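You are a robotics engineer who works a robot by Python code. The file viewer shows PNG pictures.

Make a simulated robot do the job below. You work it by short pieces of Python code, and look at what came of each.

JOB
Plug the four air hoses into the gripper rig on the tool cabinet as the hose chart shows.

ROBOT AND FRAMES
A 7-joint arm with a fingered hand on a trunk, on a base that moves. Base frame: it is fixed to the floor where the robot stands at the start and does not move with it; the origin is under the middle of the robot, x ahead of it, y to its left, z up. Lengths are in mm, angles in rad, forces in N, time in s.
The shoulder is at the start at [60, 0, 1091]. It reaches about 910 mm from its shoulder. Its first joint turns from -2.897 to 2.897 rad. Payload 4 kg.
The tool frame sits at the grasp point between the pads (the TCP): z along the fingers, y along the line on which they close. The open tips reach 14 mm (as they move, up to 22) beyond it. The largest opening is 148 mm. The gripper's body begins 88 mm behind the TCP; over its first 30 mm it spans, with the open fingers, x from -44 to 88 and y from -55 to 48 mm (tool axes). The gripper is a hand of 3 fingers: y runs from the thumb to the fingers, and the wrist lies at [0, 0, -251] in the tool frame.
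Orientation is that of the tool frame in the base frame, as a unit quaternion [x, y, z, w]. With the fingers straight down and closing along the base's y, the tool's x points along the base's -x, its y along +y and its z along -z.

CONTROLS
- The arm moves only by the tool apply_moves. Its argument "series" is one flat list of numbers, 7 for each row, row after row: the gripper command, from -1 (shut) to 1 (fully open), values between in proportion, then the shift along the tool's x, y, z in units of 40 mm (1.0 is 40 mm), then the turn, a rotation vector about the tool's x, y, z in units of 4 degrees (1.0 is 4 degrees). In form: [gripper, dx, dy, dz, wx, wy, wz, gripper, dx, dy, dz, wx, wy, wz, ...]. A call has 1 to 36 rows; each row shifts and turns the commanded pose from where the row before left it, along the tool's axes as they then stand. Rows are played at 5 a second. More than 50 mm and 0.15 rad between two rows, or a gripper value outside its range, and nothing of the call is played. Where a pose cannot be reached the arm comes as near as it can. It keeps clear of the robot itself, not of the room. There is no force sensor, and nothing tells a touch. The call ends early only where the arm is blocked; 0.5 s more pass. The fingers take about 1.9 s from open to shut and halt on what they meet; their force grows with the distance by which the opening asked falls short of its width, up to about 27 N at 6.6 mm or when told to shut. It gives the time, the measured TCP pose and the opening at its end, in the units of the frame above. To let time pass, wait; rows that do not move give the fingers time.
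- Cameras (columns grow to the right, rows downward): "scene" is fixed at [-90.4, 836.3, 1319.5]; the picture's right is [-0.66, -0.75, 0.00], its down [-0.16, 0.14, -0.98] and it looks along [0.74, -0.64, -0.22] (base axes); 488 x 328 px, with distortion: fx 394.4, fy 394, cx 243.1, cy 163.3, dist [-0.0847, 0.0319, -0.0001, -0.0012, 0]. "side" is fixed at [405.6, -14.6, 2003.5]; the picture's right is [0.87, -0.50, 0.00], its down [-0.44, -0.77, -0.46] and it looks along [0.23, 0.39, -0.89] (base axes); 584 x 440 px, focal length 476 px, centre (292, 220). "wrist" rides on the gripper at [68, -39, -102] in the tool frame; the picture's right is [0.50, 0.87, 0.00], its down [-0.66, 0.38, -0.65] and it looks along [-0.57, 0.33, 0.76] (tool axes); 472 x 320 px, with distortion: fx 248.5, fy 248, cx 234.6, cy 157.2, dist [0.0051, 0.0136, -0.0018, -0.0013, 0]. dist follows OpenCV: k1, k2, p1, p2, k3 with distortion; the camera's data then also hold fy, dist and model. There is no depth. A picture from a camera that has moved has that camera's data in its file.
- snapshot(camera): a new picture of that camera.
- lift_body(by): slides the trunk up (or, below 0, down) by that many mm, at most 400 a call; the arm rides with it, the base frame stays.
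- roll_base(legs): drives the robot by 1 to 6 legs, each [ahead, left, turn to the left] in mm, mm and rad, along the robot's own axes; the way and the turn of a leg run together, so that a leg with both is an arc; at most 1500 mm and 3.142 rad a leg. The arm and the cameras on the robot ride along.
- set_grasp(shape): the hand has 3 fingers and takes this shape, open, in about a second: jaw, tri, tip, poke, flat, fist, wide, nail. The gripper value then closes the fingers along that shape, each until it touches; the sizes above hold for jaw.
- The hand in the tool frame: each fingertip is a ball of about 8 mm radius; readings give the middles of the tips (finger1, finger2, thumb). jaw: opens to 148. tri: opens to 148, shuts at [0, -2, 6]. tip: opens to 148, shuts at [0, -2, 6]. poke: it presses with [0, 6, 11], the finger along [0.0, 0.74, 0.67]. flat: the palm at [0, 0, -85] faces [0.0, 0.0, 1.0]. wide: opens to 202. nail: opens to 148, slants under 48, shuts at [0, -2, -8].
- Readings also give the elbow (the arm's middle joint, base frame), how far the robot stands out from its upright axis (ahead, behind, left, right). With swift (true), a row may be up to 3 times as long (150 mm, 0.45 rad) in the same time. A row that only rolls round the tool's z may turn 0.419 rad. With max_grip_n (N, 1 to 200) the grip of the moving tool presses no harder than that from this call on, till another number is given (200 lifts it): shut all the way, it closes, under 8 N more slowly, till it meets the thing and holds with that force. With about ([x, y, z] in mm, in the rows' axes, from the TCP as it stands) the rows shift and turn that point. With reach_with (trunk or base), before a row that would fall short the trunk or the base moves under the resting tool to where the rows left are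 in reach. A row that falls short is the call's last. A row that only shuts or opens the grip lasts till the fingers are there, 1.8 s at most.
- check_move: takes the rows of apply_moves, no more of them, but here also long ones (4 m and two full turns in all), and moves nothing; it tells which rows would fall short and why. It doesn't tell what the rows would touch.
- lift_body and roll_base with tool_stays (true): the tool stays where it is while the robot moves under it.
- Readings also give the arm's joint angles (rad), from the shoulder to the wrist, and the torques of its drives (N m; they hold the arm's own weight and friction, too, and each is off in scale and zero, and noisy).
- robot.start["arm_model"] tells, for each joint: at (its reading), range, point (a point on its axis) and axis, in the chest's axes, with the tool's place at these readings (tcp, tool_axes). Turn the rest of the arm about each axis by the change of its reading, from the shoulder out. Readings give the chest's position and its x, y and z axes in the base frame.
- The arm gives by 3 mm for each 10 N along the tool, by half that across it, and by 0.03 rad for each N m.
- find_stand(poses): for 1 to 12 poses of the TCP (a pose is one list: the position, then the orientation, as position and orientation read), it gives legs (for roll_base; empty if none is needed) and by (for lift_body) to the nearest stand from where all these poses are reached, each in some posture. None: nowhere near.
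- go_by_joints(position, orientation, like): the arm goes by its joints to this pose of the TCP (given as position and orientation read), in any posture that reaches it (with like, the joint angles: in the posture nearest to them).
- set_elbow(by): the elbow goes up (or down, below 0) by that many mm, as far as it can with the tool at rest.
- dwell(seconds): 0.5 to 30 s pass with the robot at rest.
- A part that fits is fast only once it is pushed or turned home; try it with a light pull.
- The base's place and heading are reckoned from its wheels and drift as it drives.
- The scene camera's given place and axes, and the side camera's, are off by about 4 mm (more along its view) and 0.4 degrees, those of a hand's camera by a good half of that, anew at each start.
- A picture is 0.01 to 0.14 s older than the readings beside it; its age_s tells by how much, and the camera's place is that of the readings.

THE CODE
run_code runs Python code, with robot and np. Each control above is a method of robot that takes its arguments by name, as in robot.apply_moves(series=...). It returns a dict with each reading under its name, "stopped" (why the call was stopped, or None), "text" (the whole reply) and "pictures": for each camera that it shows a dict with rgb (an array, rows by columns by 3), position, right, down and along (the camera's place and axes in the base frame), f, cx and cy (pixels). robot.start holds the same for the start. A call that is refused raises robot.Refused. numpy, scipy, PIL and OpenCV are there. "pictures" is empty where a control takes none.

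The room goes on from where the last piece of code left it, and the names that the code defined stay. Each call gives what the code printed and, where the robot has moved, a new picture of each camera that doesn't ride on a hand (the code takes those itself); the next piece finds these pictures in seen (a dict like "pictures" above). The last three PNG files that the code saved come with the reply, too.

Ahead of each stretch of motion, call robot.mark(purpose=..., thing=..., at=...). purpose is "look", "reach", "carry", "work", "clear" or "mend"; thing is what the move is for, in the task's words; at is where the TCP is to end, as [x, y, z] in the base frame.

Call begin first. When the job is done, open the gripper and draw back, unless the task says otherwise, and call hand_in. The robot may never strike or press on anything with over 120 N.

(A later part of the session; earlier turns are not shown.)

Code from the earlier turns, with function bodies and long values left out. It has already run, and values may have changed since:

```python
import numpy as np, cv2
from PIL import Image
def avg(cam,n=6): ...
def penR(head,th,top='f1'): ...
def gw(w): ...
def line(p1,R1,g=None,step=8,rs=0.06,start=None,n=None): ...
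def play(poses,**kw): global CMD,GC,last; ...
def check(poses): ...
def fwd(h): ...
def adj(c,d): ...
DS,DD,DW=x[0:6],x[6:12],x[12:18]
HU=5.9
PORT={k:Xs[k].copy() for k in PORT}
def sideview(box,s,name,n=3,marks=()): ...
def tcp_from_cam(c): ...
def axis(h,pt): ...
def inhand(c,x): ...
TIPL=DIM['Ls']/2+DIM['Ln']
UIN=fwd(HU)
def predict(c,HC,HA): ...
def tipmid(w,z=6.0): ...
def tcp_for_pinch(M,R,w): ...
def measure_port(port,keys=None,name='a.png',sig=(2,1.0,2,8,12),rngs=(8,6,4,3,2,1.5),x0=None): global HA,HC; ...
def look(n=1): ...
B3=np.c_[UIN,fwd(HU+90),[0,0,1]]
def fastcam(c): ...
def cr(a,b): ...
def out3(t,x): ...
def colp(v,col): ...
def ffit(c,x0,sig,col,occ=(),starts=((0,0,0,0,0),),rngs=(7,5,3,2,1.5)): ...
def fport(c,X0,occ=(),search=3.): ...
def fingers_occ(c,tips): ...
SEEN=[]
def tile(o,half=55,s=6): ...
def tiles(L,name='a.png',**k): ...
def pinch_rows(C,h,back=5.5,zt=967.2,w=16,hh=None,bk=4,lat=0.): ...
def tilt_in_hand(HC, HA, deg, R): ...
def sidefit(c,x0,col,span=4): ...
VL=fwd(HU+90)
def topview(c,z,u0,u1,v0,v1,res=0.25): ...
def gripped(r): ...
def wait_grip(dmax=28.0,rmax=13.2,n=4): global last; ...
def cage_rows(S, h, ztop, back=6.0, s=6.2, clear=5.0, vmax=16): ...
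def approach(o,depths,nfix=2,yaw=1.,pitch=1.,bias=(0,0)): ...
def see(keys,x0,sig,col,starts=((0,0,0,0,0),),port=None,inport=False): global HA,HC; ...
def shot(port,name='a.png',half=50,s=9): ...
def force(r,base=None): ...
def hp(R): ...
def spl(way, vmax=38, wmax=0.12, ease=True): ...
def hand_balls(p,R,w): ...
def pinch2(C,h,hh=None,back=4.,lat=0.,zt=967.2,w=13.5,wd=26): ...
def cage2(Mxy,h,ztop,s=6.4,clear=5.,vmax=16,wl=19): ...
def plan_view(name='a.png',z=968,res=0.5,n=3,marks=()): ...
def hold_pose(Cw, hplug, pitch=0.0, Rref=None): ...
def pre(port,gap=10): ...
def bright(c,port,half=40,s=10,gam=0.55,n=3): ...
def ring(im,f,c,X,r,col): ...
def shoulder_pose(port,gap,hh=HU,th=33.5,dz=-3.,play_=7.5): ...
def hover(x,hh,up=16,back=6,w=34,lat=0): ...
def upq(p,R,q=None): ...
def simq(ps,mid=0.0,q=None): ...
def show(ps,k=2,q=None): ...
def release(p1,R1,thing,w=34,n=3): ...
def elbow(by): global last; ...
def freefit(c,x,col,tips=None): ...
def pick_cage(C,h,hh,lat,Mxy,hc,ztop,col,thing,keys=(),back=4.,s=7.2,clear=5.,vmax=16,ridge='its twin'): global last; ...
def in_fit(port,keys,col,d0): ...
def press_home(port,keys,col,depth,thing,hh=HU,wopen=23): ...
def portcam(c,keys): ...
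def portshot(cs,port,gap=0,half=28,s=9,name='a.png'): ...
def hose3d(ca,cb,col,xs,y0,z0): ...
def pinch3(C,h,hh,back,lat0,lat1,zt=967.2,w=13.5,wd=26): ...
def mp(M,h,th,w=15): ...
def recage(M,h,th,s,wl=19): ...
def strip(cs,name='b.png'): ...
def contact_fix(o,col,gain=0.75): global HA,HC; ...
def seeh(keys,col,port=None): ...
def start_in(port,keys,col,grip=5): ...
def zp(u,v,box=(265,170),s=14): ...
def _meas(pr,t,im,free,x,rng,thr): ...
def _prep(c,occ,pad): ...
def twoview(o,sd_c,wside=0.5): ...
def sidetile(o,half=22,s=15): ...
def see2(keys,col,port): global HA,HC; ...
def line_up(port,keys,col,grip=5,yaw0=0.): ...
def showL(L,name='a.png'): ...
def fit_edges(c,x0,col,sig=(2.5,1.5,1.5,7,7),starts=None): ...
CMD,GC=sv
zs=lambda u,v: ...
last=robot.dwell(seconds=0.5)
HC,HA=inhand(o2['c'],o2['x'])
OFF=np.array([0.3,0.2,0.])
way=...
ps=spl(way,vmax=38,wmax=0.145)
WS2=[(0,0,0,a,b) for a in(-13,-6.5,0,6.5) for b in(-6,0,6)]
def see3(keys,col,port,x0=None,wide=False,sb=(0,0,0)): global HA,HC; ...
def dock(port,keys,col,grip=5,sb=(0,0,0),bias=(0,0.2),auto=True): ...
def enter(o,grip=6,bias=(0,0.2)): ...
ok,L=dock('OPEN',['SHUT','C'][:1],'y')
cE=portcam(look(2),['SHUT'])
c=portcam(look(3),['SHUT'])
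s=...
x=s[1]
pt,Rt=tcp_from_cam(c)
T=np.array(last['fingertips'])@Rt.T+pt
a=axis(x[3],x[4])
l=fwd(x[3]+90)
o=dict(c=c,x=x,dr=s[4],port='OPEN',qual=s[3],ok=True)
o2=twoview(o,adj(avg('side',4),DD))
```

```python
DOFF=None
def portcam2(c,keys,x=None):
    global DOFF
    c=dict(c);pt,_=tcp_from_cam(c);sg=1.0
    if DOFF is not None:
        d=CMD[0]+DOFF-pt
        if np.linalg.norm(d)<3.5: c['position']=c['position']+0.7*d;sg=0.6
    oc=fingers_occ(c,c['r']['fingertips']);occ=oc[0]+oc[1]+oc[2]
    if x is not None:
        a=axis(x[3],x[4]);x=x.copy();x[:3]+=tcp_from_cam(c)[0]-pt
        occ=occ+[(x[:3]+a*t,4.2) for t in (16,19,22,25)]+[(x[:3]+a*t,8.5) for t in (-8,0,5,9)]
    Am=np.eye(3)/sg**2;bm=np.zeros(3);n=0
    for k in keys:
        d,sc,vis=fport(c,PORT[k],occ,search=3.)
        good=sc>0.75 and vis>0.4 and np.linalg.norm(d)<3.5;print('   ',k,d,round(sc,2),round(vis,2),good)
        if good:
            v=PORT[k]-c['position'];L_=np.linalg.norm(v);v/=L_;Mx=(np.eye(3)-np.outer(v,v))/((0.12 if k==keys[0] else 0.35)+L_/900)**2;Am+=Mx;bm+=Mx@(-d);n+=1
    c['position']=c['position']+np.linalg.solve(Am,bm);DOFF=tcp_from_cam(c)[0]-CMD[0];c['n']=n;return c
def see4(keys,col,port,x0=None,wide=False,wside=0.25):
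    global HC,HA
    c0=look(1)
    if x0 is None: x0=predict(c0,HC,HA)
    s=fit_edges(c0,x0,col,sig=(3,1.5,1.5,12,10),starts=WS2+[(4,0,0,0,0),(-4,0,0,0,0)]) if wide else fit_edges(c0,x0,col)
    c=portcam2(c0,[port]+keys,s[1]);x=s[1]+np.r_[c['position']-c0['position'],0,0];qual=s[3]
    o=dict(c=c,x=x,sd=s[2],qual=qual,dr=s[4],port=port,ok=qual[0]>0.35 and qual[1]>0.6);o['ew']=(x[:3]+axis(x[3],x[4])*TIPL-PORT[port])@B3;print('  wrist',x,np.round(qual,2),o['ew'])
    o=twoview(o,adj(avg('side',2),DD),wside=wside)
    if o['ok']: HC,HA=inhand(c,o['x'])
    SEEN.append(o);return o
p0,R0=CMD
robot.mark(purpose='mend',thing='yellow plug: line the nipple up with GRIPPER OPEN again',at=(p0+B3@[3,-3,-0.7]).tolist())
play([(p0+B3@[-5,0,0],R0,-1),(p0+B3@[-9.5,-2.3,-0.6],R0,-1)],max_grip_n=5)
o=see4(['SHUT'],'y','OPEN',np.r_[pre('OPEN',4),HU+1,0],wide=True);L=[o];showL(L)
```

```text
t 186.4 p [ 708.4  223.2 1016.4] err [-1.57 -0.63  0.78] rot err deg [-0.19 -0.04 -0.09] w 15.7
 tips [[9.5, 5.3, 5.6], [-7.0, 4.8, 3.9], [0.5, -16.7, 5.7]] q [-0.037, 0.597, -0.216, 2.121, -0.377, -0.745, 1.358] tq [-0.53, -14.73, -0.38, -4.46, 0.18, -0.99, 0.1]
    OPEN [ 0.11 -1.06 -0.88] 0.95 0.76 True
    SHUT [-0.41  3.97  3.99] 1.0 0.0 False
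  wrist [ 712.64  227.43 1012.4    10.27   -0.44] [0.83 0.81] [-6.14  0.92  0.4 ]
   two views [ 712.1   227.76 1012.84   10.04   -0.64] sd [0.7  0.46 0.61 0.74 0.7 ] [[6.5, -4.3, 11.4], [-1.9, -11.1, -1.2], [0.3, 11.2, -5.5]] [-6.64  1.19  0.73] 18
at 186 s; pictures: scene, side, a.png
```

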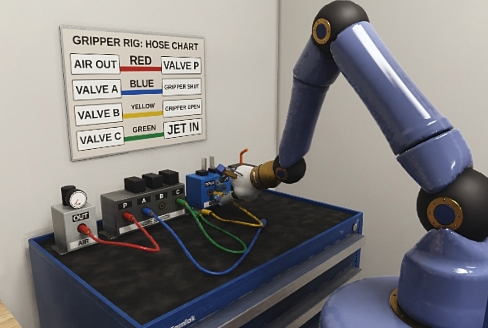

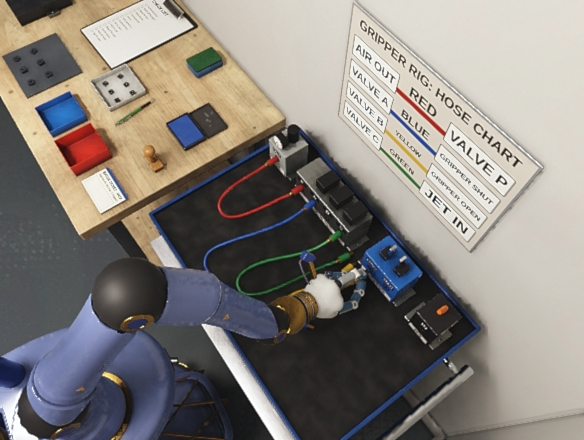

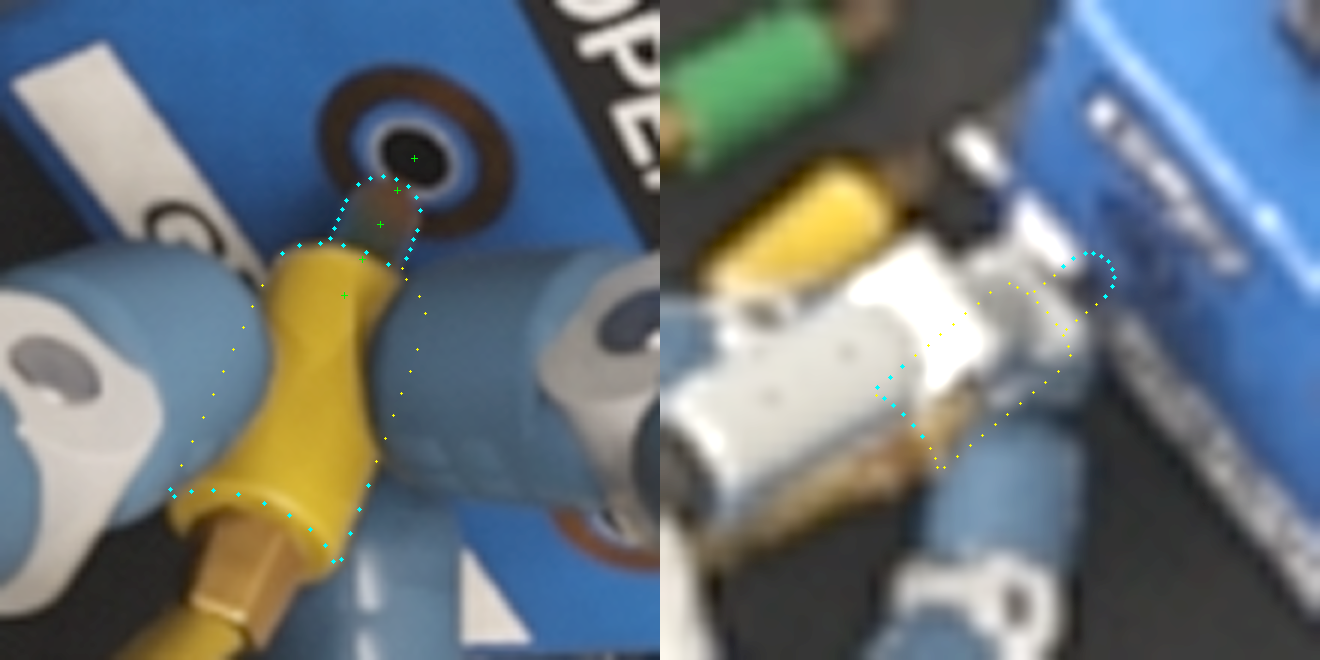

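```python
o['e']=np.array([-6.3,1.1,0.5])
robot.mark(purpose='carry',thing='yellow hose plug into GRIPPER OPEN',at=(CMD[0]+UIN*16).tolist())
play(approach(o,[-4,-2,0,2.5,6,10],nfix=1,yaw=0.7,pitch=0.7,bias=(-0.2,0.1)),max_grip_n=7)
cE=portcam2(look(2),['SHUT']);portshot([cE],'OPEN',8,half=40,s=8,name='a.png')
```

```text
t 188.0 p [ 725.3  224.6 1014.6] err [-0.58 -1.16 -0.38] rot err deg [-0.19  0.4  -0.13] w 14.4
 tips [[8.5, 4.7, 5.4], [-7.0, 4.8, 3.9], [-0.1, -15.7, 5.3]] q [-0.079, 0.62, -0.22, 2.072, -0.274, -0.7, 1.33] tq [-0.35, -14.88, -0.39, -5.47, 0.1, -1.25, 0.14]
    SHUT [ 0.03 -0.31 -0.13] 0.93 0.85 True
at 188 s; pictures: scene, side, a.png
```

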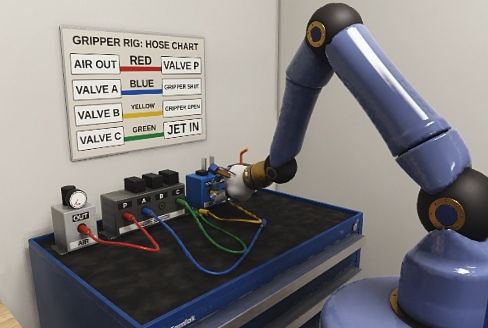

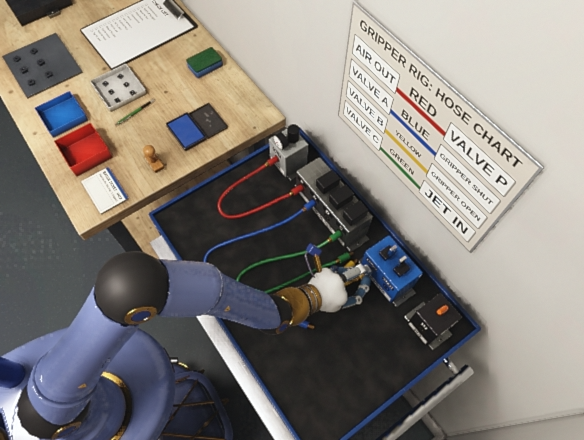

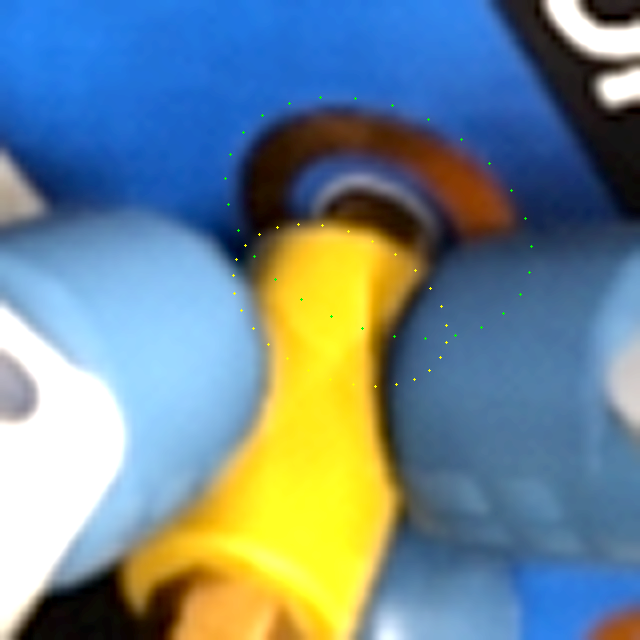

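```python
def press2(port,keys,col,depth,thing,hh=HU,th=25,dz=-1.4,wopen=23,grip=10):
    global OFF
    OFF=-DOFF.copy();p0,R0=CMD;gap=15-depth;pS,RS=shoulder_pose(port,gap,hh=hh,th=th,dz=dz,play_=6.5)
    pE=shoulder_pose(port,0,hh=hh,th=th,dz=dz,play_=-4.5)[0]
    robot.mark(purpose='work',thing='press the '+thing+' home, from behind its sleeve',at=pE.tolist())
    pa=p0-UIN*3
    play([(pa,R0,gw(wopen))]+line(pS,RS,g=gw(wopen),n=3,start=(pa,R0)),max_grip_n=20)
    c=portcam2(look(2),keys);s=fit_edges(c,np.r_[pre(port,-depth),HU,0],col,sig=(4,1,1,4,4),starts=[(0,0,0,0,0),(-3,0,0,0,0),(3,0,0,0,0)])
    x=s[1];a=axis(x[3],x[4]);e=(x[:3]+a*TIPL-PORT[port])@B3;pt,Rt=tcp_from_cam(c);T=(np.array(last['fingertips'])@Rt.T+pt-x[:3])@B3
    print('  seated',e,x[3:],np.round(s[3],2),T.round(1).tolist(),'DOFF',DOFF);o=dict(c=c,x=x,dr=s[4],port=port)
    if e[0]<4 or s[3][1]<0.4 or np.linalg.norm(e[1:])>3.5:
        tiles([o],'a.png');print('NOT SEATED AS EXPECTED');return None
    cor=-(DOFF+OFF);cor=cor-UIN*(cor@UIN);ax=np.clip(-20-(T[1,0]+T[2,0])/2,-5,4)
    p1=pS+UIN*(ax+0.5)+cor;pE=pE+cor
    play([(p1,RS,gw(15)),(p1,RS,-1)]+line(pE,RS,g=-1,step=3.8,start=(p1,RS)),max_grip_n=grip)
    c1=portcam2(look(2),keys);portshot([c,c1],port,0,half=36);print('lever',force(last));return c1
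c1=press2('OPEN',['SHUT'],'y',7,'yellow plug in GRIPPER OPEN')
```

```text
t 189.3 p [ 702.   228.4 1019. ] err [-1.12  0.67  1.36] rot err deg [-0.04  0.2  -0.2 ] w 22.9
 tips [[14.9, 8.8, 5.4], [-13.8, 8.7, 5.1], [0.2, -20.1, 6.2]] q [-0.028, 0.581, -0.206, 2.147, -0.4, -0.761, 1.34] tq [0.12, -15.07, -0.58, -4.02, 0.17, -1.11, 0.05]
    SHUT [ 0.22 -2.11 -0.75] 0.98 0.7 True
  seated [ 5.81 -0.32  0.45] [3.94 1.83] [0.94 0.74] [[-8.7, 0.0, 20.7], [-19.6, -14.2, -1.7], [-19.5, 17.7, -4.2]] DOFF [0.31 0.89 1.05]
t 192.0 p [ 712.9  225.9 1018. ] err [-9.2  -2.92  0.47] rot err deg [-0.1   0.73 -0.16] w 11.5
 tips [[5.6, 2.9, 3.5], [-9.8, 6.4, 5.0], [0.3, -10.6, 4.1]] q [-0.019, 0.6, -0.195, 2.094, -0.414, -0.721, 1.36] tq [-1.32, -15.92, 0.65, -11.87, 0.77, -2.74, 0.11]
    SHUT [-0.41  3.97  3.99] 1.0 0.0 False
lever [-0.1  -0.12  0.09 -0.38  0.02 -0.1  -0.  ]
at 192 s; pictures: scene, side, a.png
```

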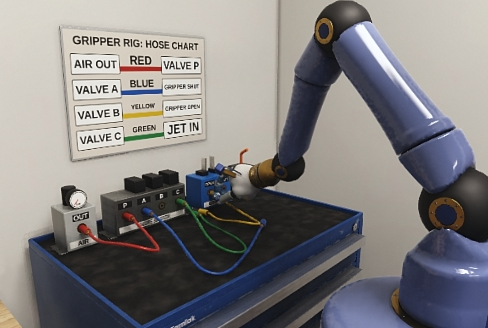

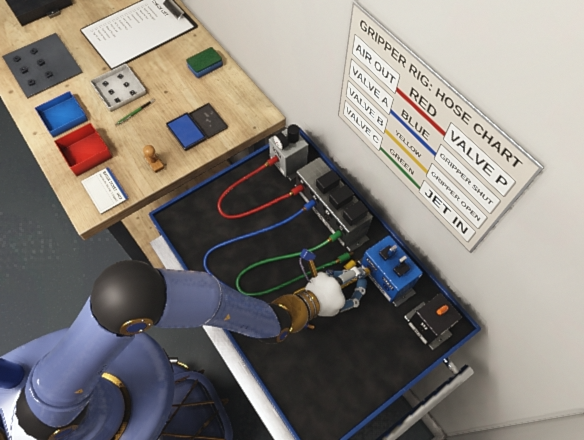

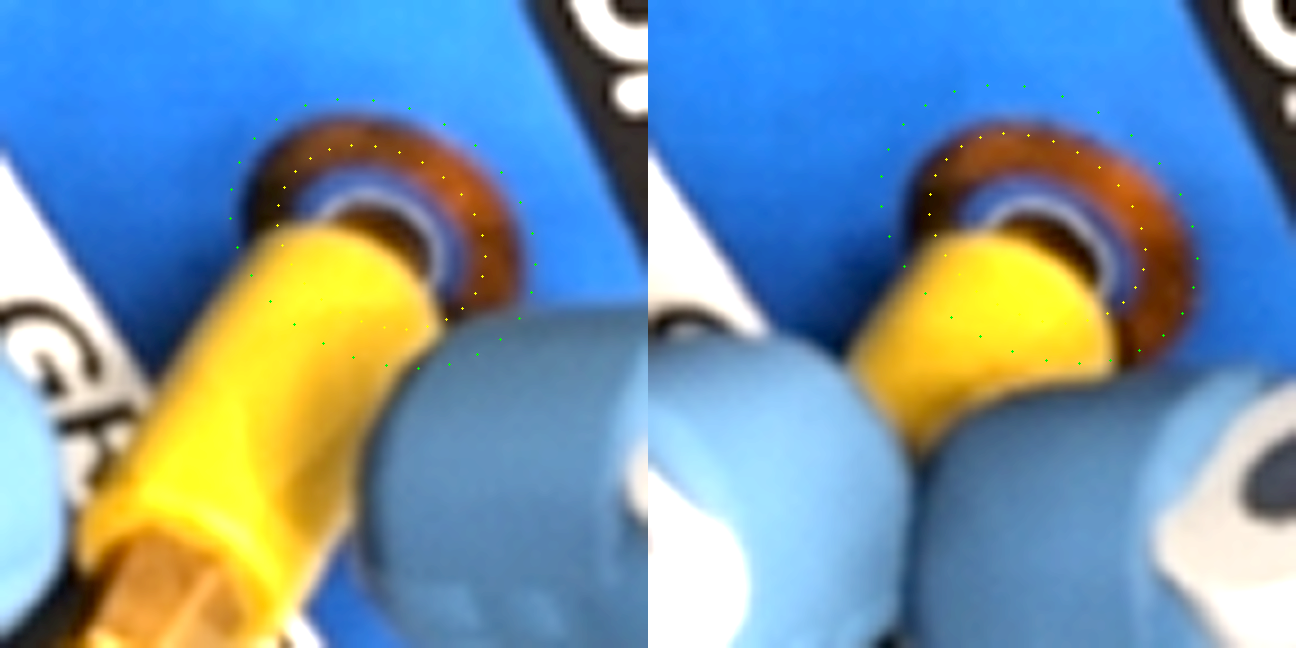

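```python
p0,R0=CMD
play([(p0+B3@np.array(d),R0,-1) for d in ((-5,0.3,1.5),(-5,0.5,2.8),(-2.5,1.2,2.8),(-1,-0.3,2.8),(0,0.4,2.5))],max_grip_n=9)
c2=portcam2(look(2),['SHUT']);portshot([c1,c2],'OPEN',0,half=36)
```

```text
t 193.5 p [ 716.3  227.8 1020.8] err [-5.76 -1.41  0.77] rot err deg [-0.09  0.58 -0.12] w 10.9
 tips [[5.6, 2.9, 3.5], [-11.8, 6.2, 5.6], [0.3, -10.6, 4.1]] q [-0.021, 0.599, -0.192, 2.084, -0.41, -0.71, 1.36] tq [-1.96, -15.54, 0.74, -8.52, 0.41, -2.2, 0.07]
    SHUT [ 0.22 -2.12 -1.25] 0.95 0.42 True
at 194 s; pictures: scene, side, a.png
```

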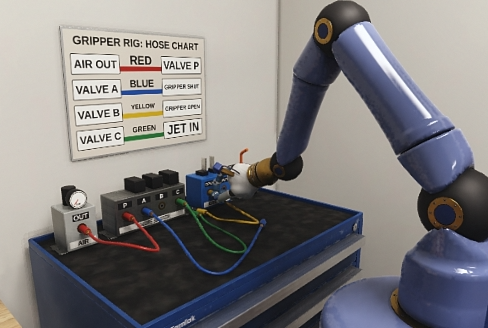

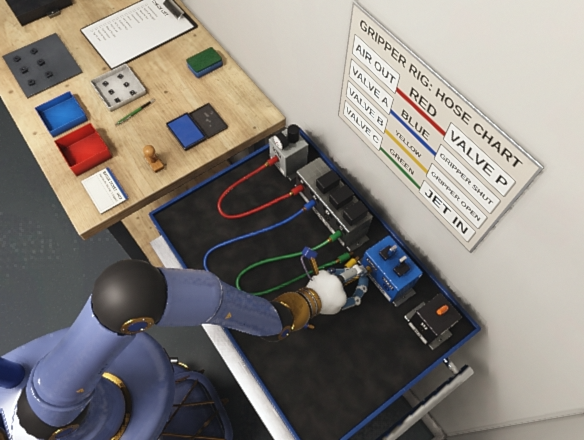

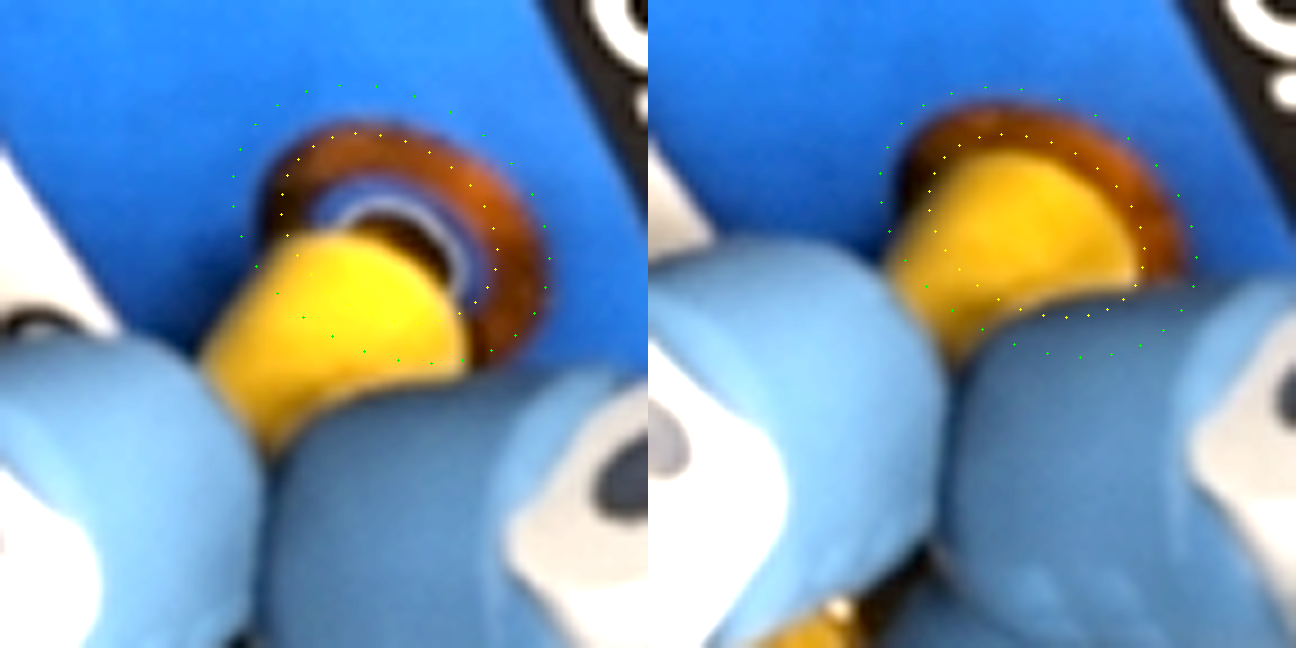

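```python
def finish(port,keys,thing,cprev,more=3.5,back=13):
    p0,R0=CMD
    robot.mark(purpose='work',thing='light pull on the '+thing,at=(p0-UIN*back).tolist())
    play([(p0+UIN*d,R0,-1) for d in (more,more,-4,-back+3,-back)],max_grip_n=12)
    c2=portcam2(look(3),keys);portshot([cprev,c2],port,0,half=36);return c2
c3=finish('OPEN',['SHUT'],'yellow plug in GRIPPER OPEN',c2)
sdn=plan_view('b.png')
Image.fromarray(c3['rgb']).resize((944,640),Image.LANCZOS).save('c.png')
```

```text
t 195.0 p [ 709.9  228.4 1020.4] err [0.77 0.52 0.37] rot err deg [ 0.03  0.03 -0.25] w 9.0
 tips [[5.0, 1.8, 2.6], [-6.7, 6.9, 5.3], [1.0, -10.3, 5.1]] q [-0.019, 0.586, -0.192, 2.119, -0.4, -0.74, 1.342] tq [-0.33, -13.4, -0.71, -2.65, 0.04, -0.47, 0.09]
    SHUT [-0.41  3.97  3.99] 1.0 0.0 False
at 195 s; pictures: scene, side, a.png, b.png, c.png
```

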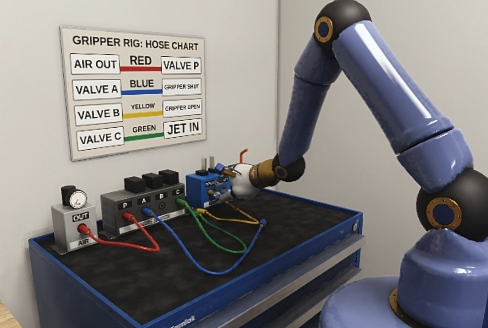

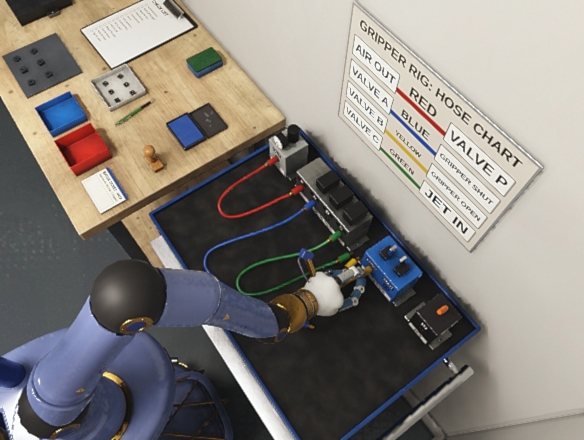

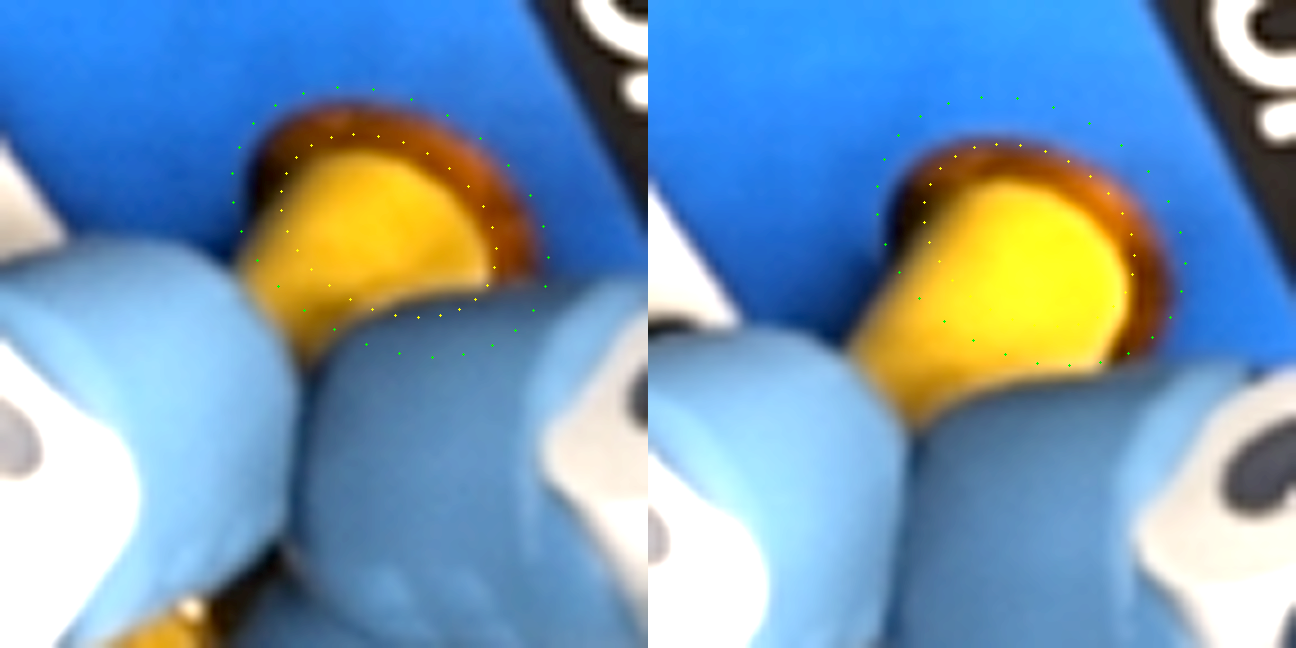

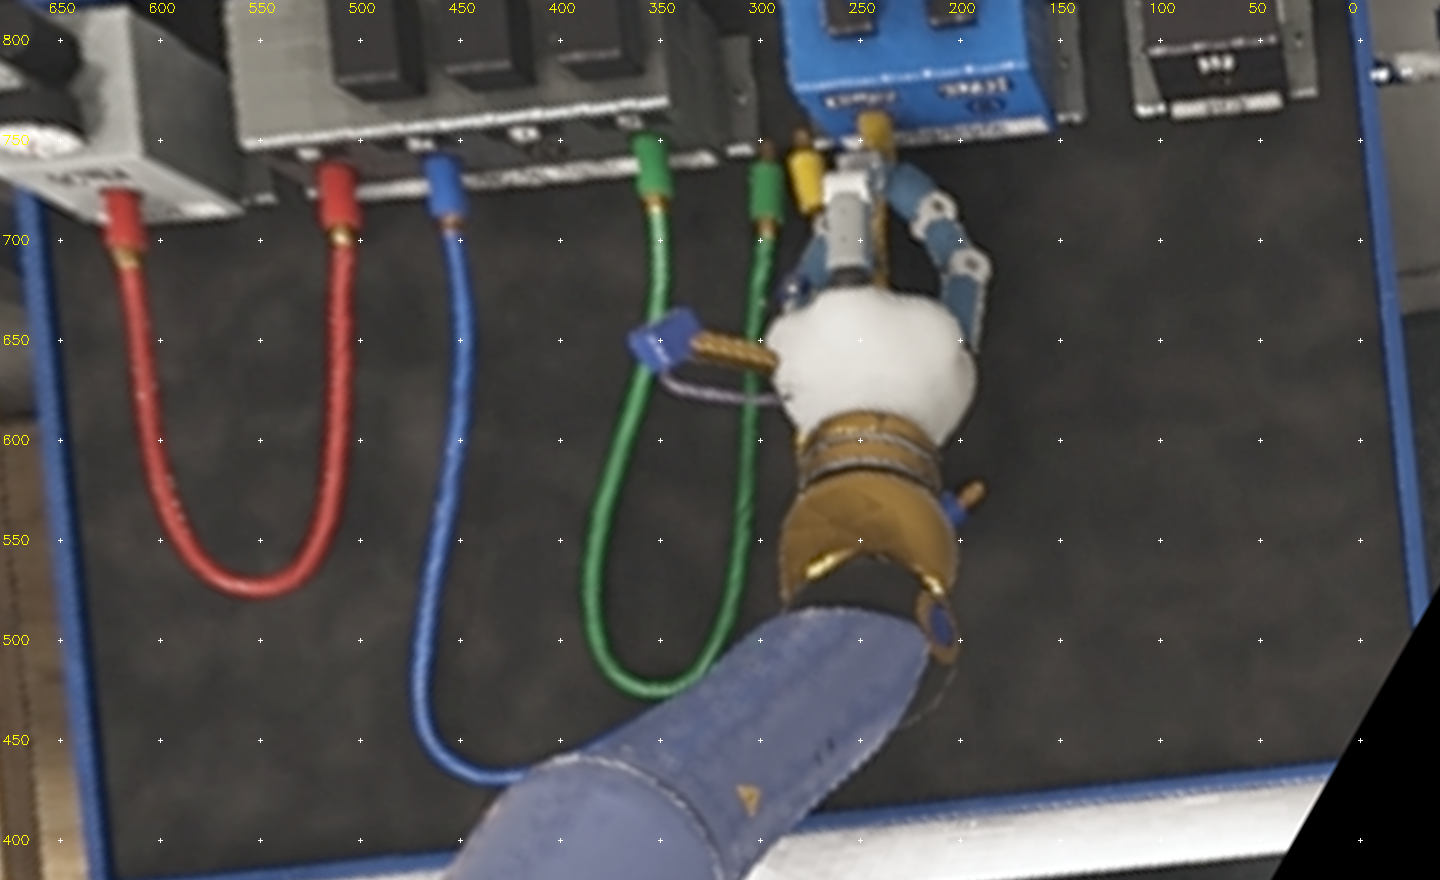

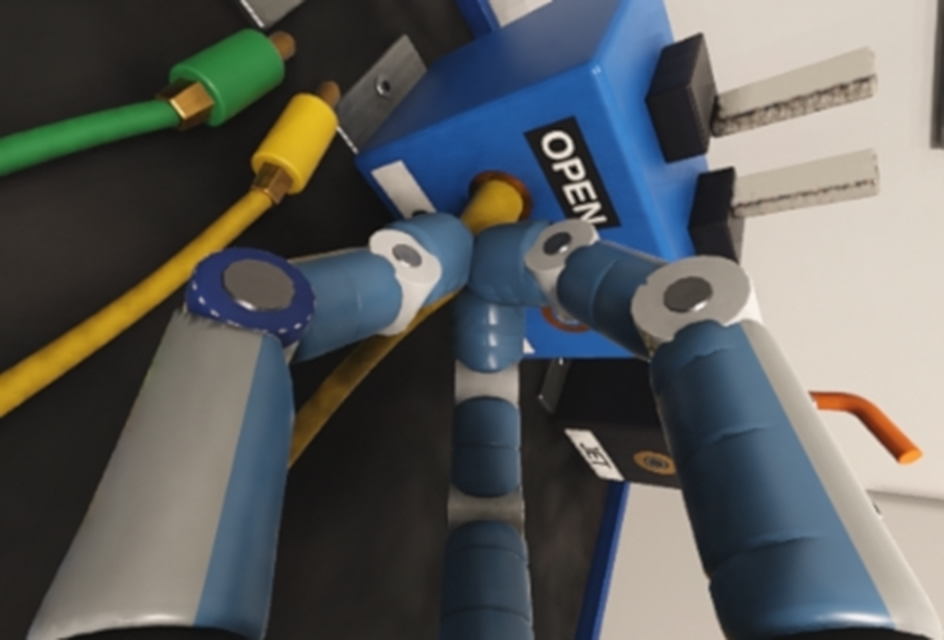

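```python
p0,R0=CMD
play([(p0-UIN*2.5,R0,-1)],max_grip_n=12);c4=look(2)
p1=np.array([668,262,1052.]);R1=penR(2,34)
robot.mark(purpose='clear',thing='yellow hose plug in GRIPPER OPEN',at=p1.tolist())
pa=CMD[0]+UIN*3;sv=(CMD,GC);CMD=[pa,R0];GC=gw(30)
ps=spl([(pa-UIN*14+[0,2,22],penR(5,27),gw(30)),(p1,R1,gw(22))],vmax=26);CMD,GC=sv
play([(pa,R0,gw(30))]+ps,max_grip_n=20)
c5=portcam2(look(3),['OPEN']*0+['SHUT']);portshot([c3,c4],'OPEN',0,half=36)
Image.fromarray(cv2.resize(c5['rgb'],None,fx=2.5,fy=2.5,interpolation=cv2.INTER_CUBIC)).save('b.png')
def wplan(c,x0,x1,y0,y1,z=967,res=0.25,name='c.png'):
    pr,t,R=fastcam(c);Y,X=np.meshgrid(np.arange(y1,y0,-res),np.arange(x1,x0,-res));W=np.stack([X,Y,X*0+z],-1)
    p=pr(W).astype(np.float32);p[((W-t)@R[2])<5]=-10;im=cv2.remap(c['rgb'],p[...,0],p[...,1],cv2.INTER_CUBIC);im=(np.clip(im/255.,0,1)**0.7*255).astype(np.uint8).copy()
    f=lambda x,y:(int((y1-y)/res),int((x1-x)/res))
    for x in range(int(x0/20+1)*20,x1,20):
        cv2.putText(im,str(x),(2,f(x,0)[1]+4),0,0.45,(255,255,0),1)
        for y in range(int(y0/20+1)*20,y1,20): cv2.drawMarker(im,f(x,y),(255,255,255),0,5)
    for y in range(int(y0/20+1)*20,y1,20): cv2.putText(im,str(y),(f(0,y)[0]-12,12),0,0.45,(255,255,0),1)
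    if name: Image.fromarray(im).save(name)
    return im
_=wplan(c5,540,770,180,400)
```

```text
t 195.8 p [ 706.9  228.1 1020.5] err [0.25 0.48 0.47] rot err deg [ 0.03  0.03 -0.25] w 6.4
 tips [[5.0, 1.7, 4.0], [-8.7, 5.7, 5.4], [-0.4, -10.0, 4.9]] q [-0.019, 0.579, -0.194, 2.129, -0.4, -0.745, 1.339] tq [-0.08, -14.02, -0.56, -2.91, 0.0, -0.48, 0.12]
t 198.0 p [ 670.9  260.2 1052.3] err [ 2.9 -1.8  0.3] rot err deg [-0.2   0.08 -0.29] w 22.6
 tips [[17.0, 9.5, 5.8], [-15.7, 10.5, 5.5], [-0.3, -17.6, 5.7]] q [-0.166, 0.368, -0.211, 2.199, -0.244, -0.408, 1.295] tq [-0.8, -12.08, -0.5, -4.62, 0.15, -1.02, 0.03]
    SHUT [ 0.23 -2.24 -1.31] 0.96 0.22 False
at 198 s; pictures: scene, side, a.png, b.png, c.png
```

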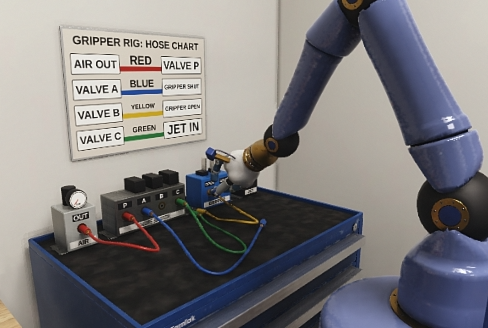

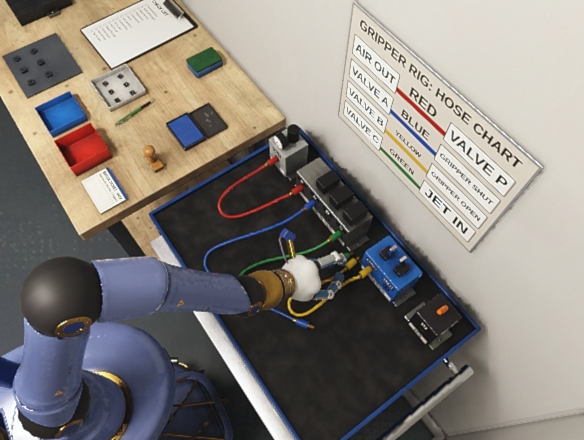

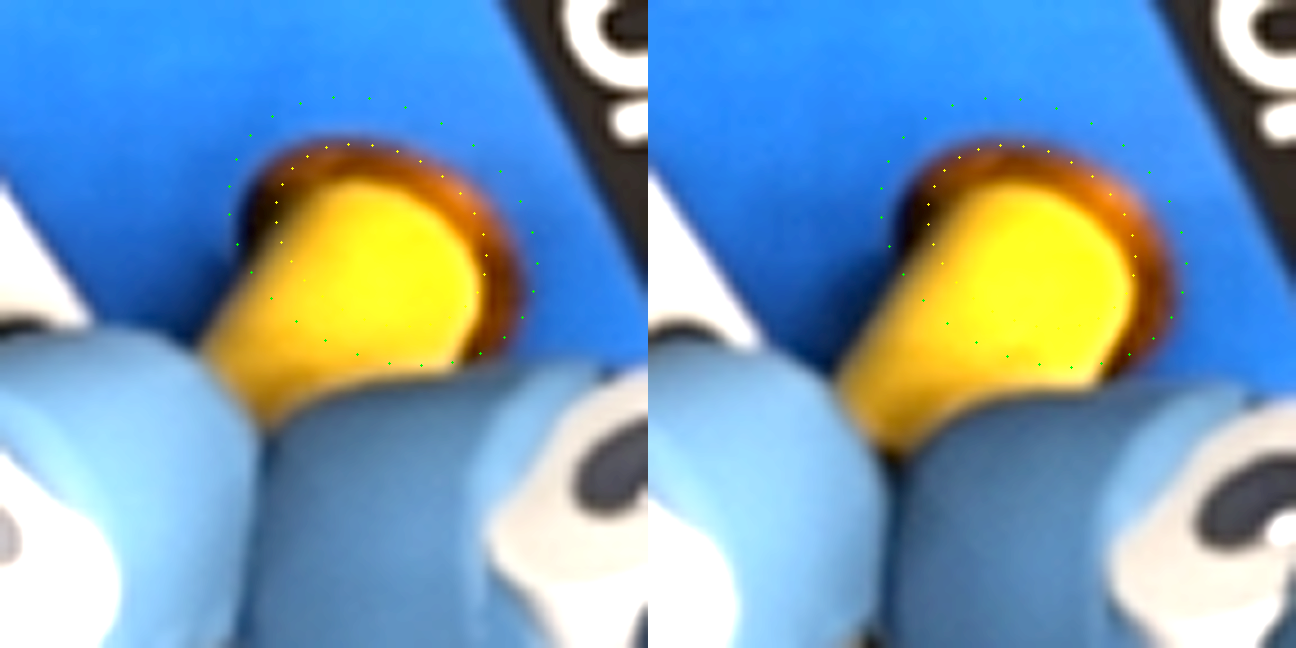

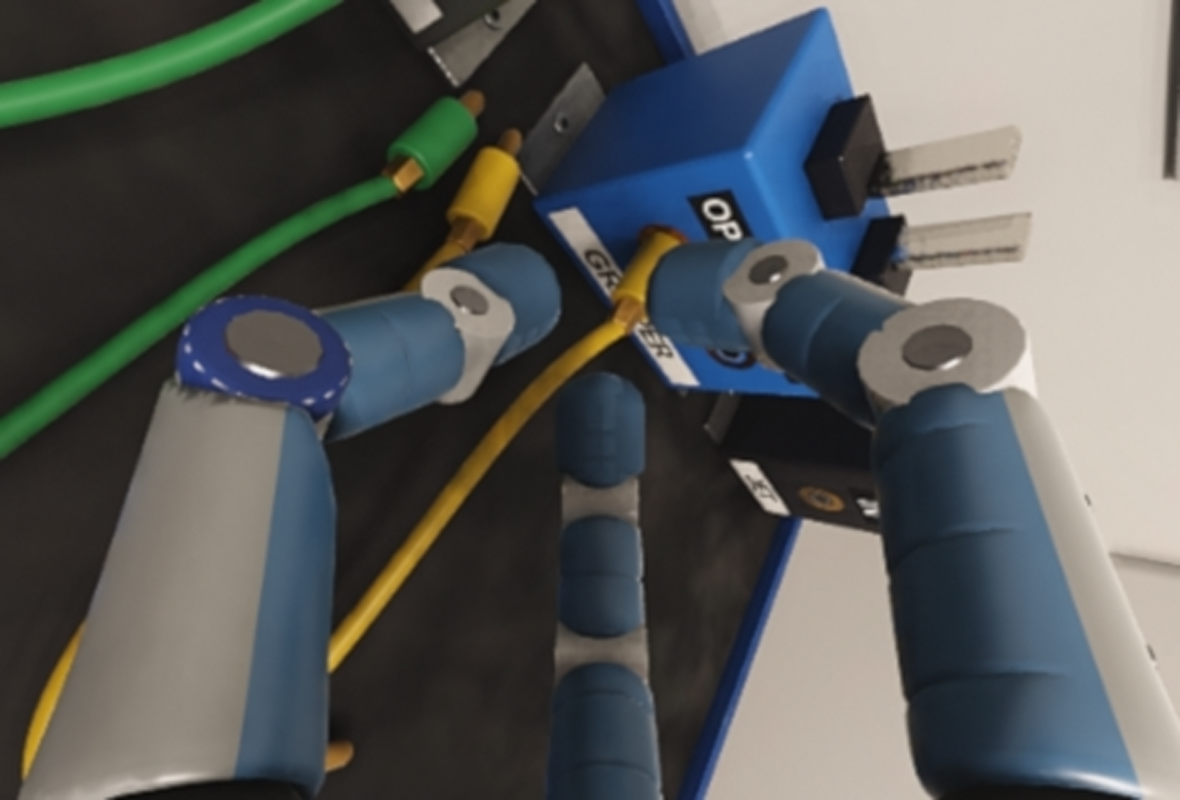

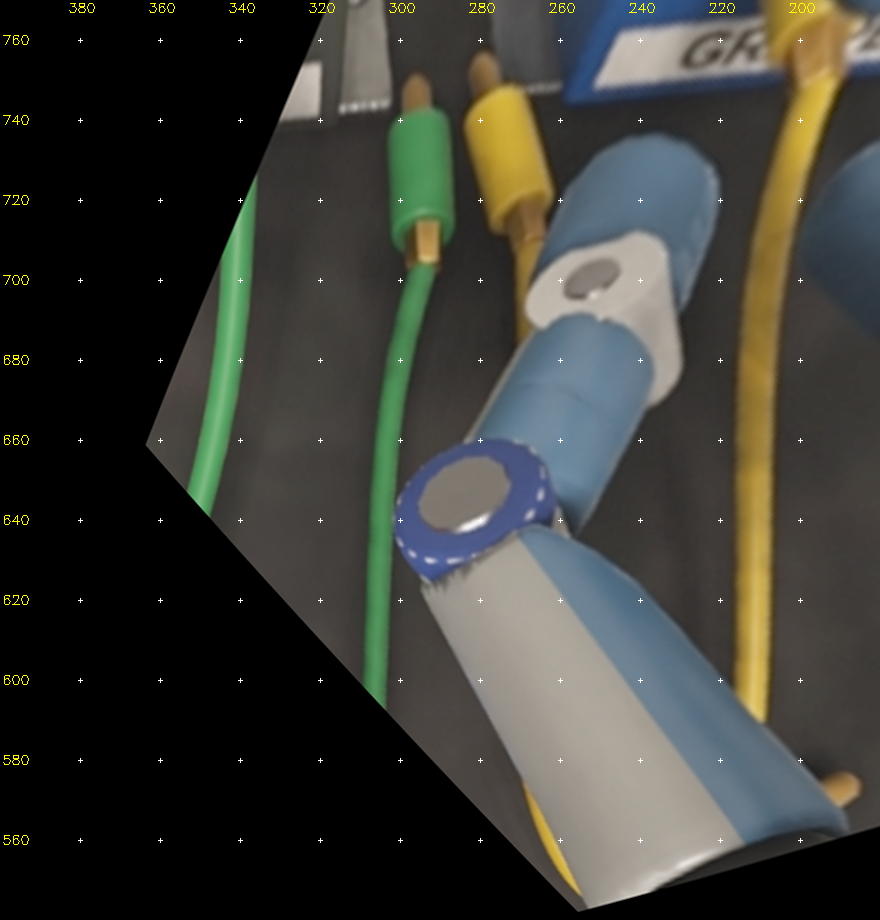

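```python
c3b=portcam(c3,['OPEN'])
A=wplan(c3b,540,770,220,360,name=None);B=wplan(adj(avg('scene',8),DS),520,770,180,400,name=None,res=0.3)
S_=wplan(adj(avg('side',5),DD),520,770,180,400,name=None,res=0.3)
Image.fromarray(A).save('a.png');Image.fromarray(np.hstack([B,S_])).save('b.png')
```

```text
OPEN [ 0.29 -2.81 -1.38] 0.85 0.87
at 198 s; pictures: a.png, b.png
```

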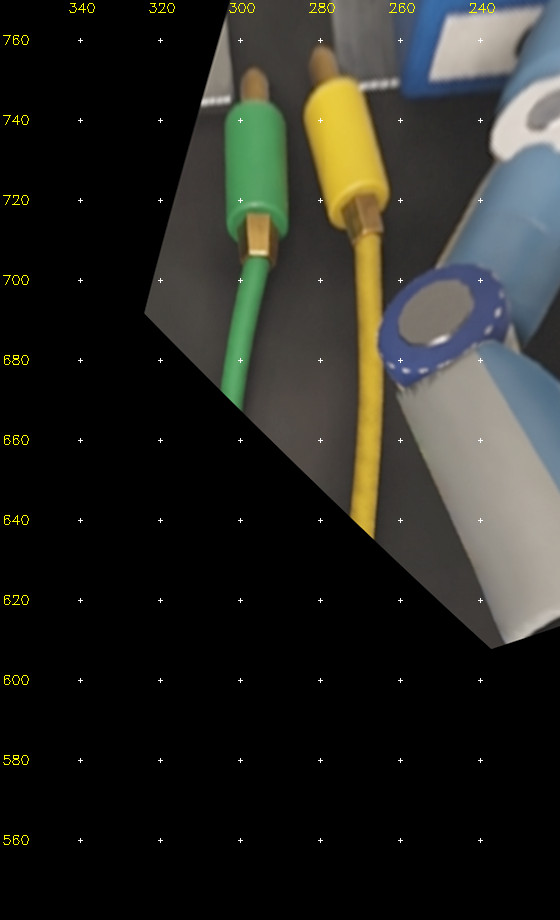

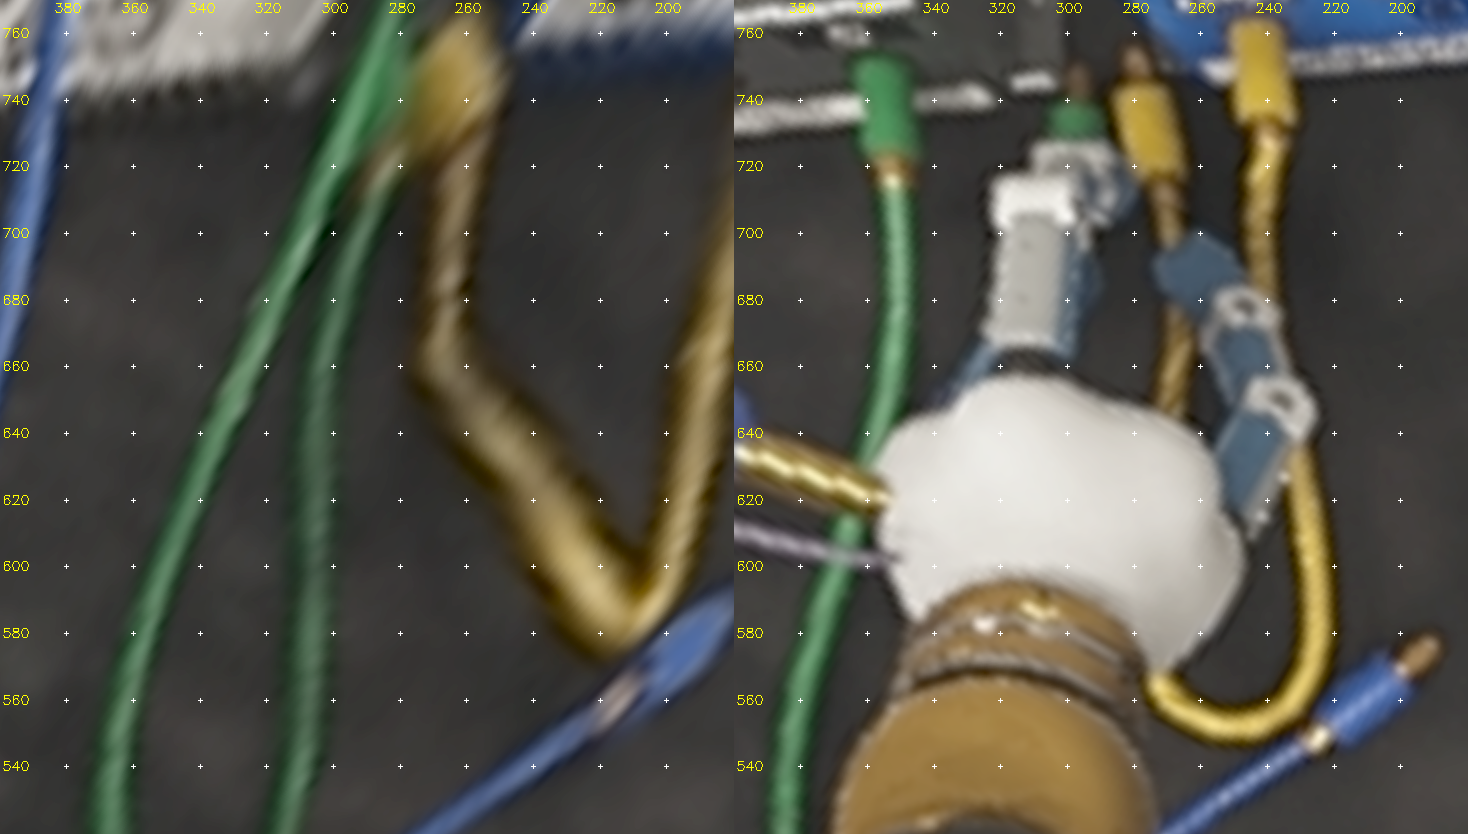

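```python
def mw(M,h,th,w): R=penR(h,th);return tcp_for_pinch(np.array(M,float),R,w)+OFF,R,gw(w)
OFF=np.array([-0.3,-0.5,-0.7])
ps=spl([mw([670,296,1028],12,48,16),mw([674,302.2,995],14,55,16),mw([675,302.3,972.3],14,55,16)],vmax=22)
for s in(0.15,0.4,0.65,0.88,1.0): ps.append(mw([675+5*s,302.3-18.3*s,972.3],14,55,16+44*s))
for s in(0.15,0.4,0.65,0.88,1.0): ps.append(mw([680+22*s,284+11.7*s,972.3+2*min(1,s*3)],14-5*s,55-18*s,60-31*s))
show(ps,2)
robot.mark(purpose='reach',thing='green hose, second plug (push the yellow leg aside on the way)',at=ps[-1][0].tolist())
play(ps,max_grip_n=20)
c=look(3)
Image.fromarray(cv2.resize(c['rgb'],None,fx=2.5,fy=2.5,interpolation=cv2.INTER_CUBIC)).save('a.png')
sideview((300,225,390,315),10,'b.png',n=4)
```

```text
18 rows
[[ 668.28  267.08 1051.48    3.5    35.83   -0.13    0.36   -0.17    2.19   -0.32   -0.36    1.34    0.    252.71  276.28 1443.6 ]
 [ 670.21  289.09 1043.8     9.97   44.25    0.18    0.37    0.2     2.07   -0.73   -0.11    1.6     0.    256.41  241.84 1441.21]
 [ 675.47  301.58 1014.98   13.74   53.93    0.53    0.55    0.68    1.92   -0.9     0.22    1.6     0.    286.01  180.95 1412.55]
 [ 677.65  302.55  985.83   14.     55.      0.45    0.6     0.58    1.92   -0.95    0.18    1.65    0.    303.41  188.77 1402.25]
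 [ 679.78  300.13  982.05   14.     55.      0.44    0.61    0.57    1.91   -0.95    0.17    1.65    0.    306.23  187.83 1399.78]
 [ 686.65  292.07  985.2    14.     55.      0.5     0.63    0.62    1.88   -0.94    0.2     1.6     0.    307.42  176.28 1395.15]
 [ 691.46  286.43  987.41   14.     55.      0.53    0.65    0.65    1.86   -0.93    0.23    1.57    0.    308.22  168.78 1391.8 ]
 [ 696.08  289.79  988.73   12.     47.8     0.13    0.55    0.13    1.95   -0.96   -0.12    1.79    0.    306.63  241.8  1409.43]
 [ 702.06  294.3   986.83    9.6    39.16   -0.23    0.59   -0.28    2.04   -0.58   -0.43    1.6     0.    314.12  302.95 1401.47]
 [ 703.65  295.51  986.2     9.     37.     -0.27    0.61   -0.32    2.05   -0.5    -0.49    1.55    0.    316.89  311.13 1397.81]]
t 202.0 p [704.1 296.6 985.6] err [ 0.45  1.09 -0.6 ] rot err deg [-0.42  0.01 -0.43] w 29.7
 tips [[18.4, 10.9, 5.7], [-19.8, 12.3, 5.4], [0.1, -21.5, 6.1]] q [-0.26, 0.604, -0.298, 2.049, -0.469, -0.475, 1.517] tq [-0.82, -14.43, -1.13, -4.5, 0.19, -0.87, 0.06]
at 202 s; pictures: scene, side, a.png, b.png
```

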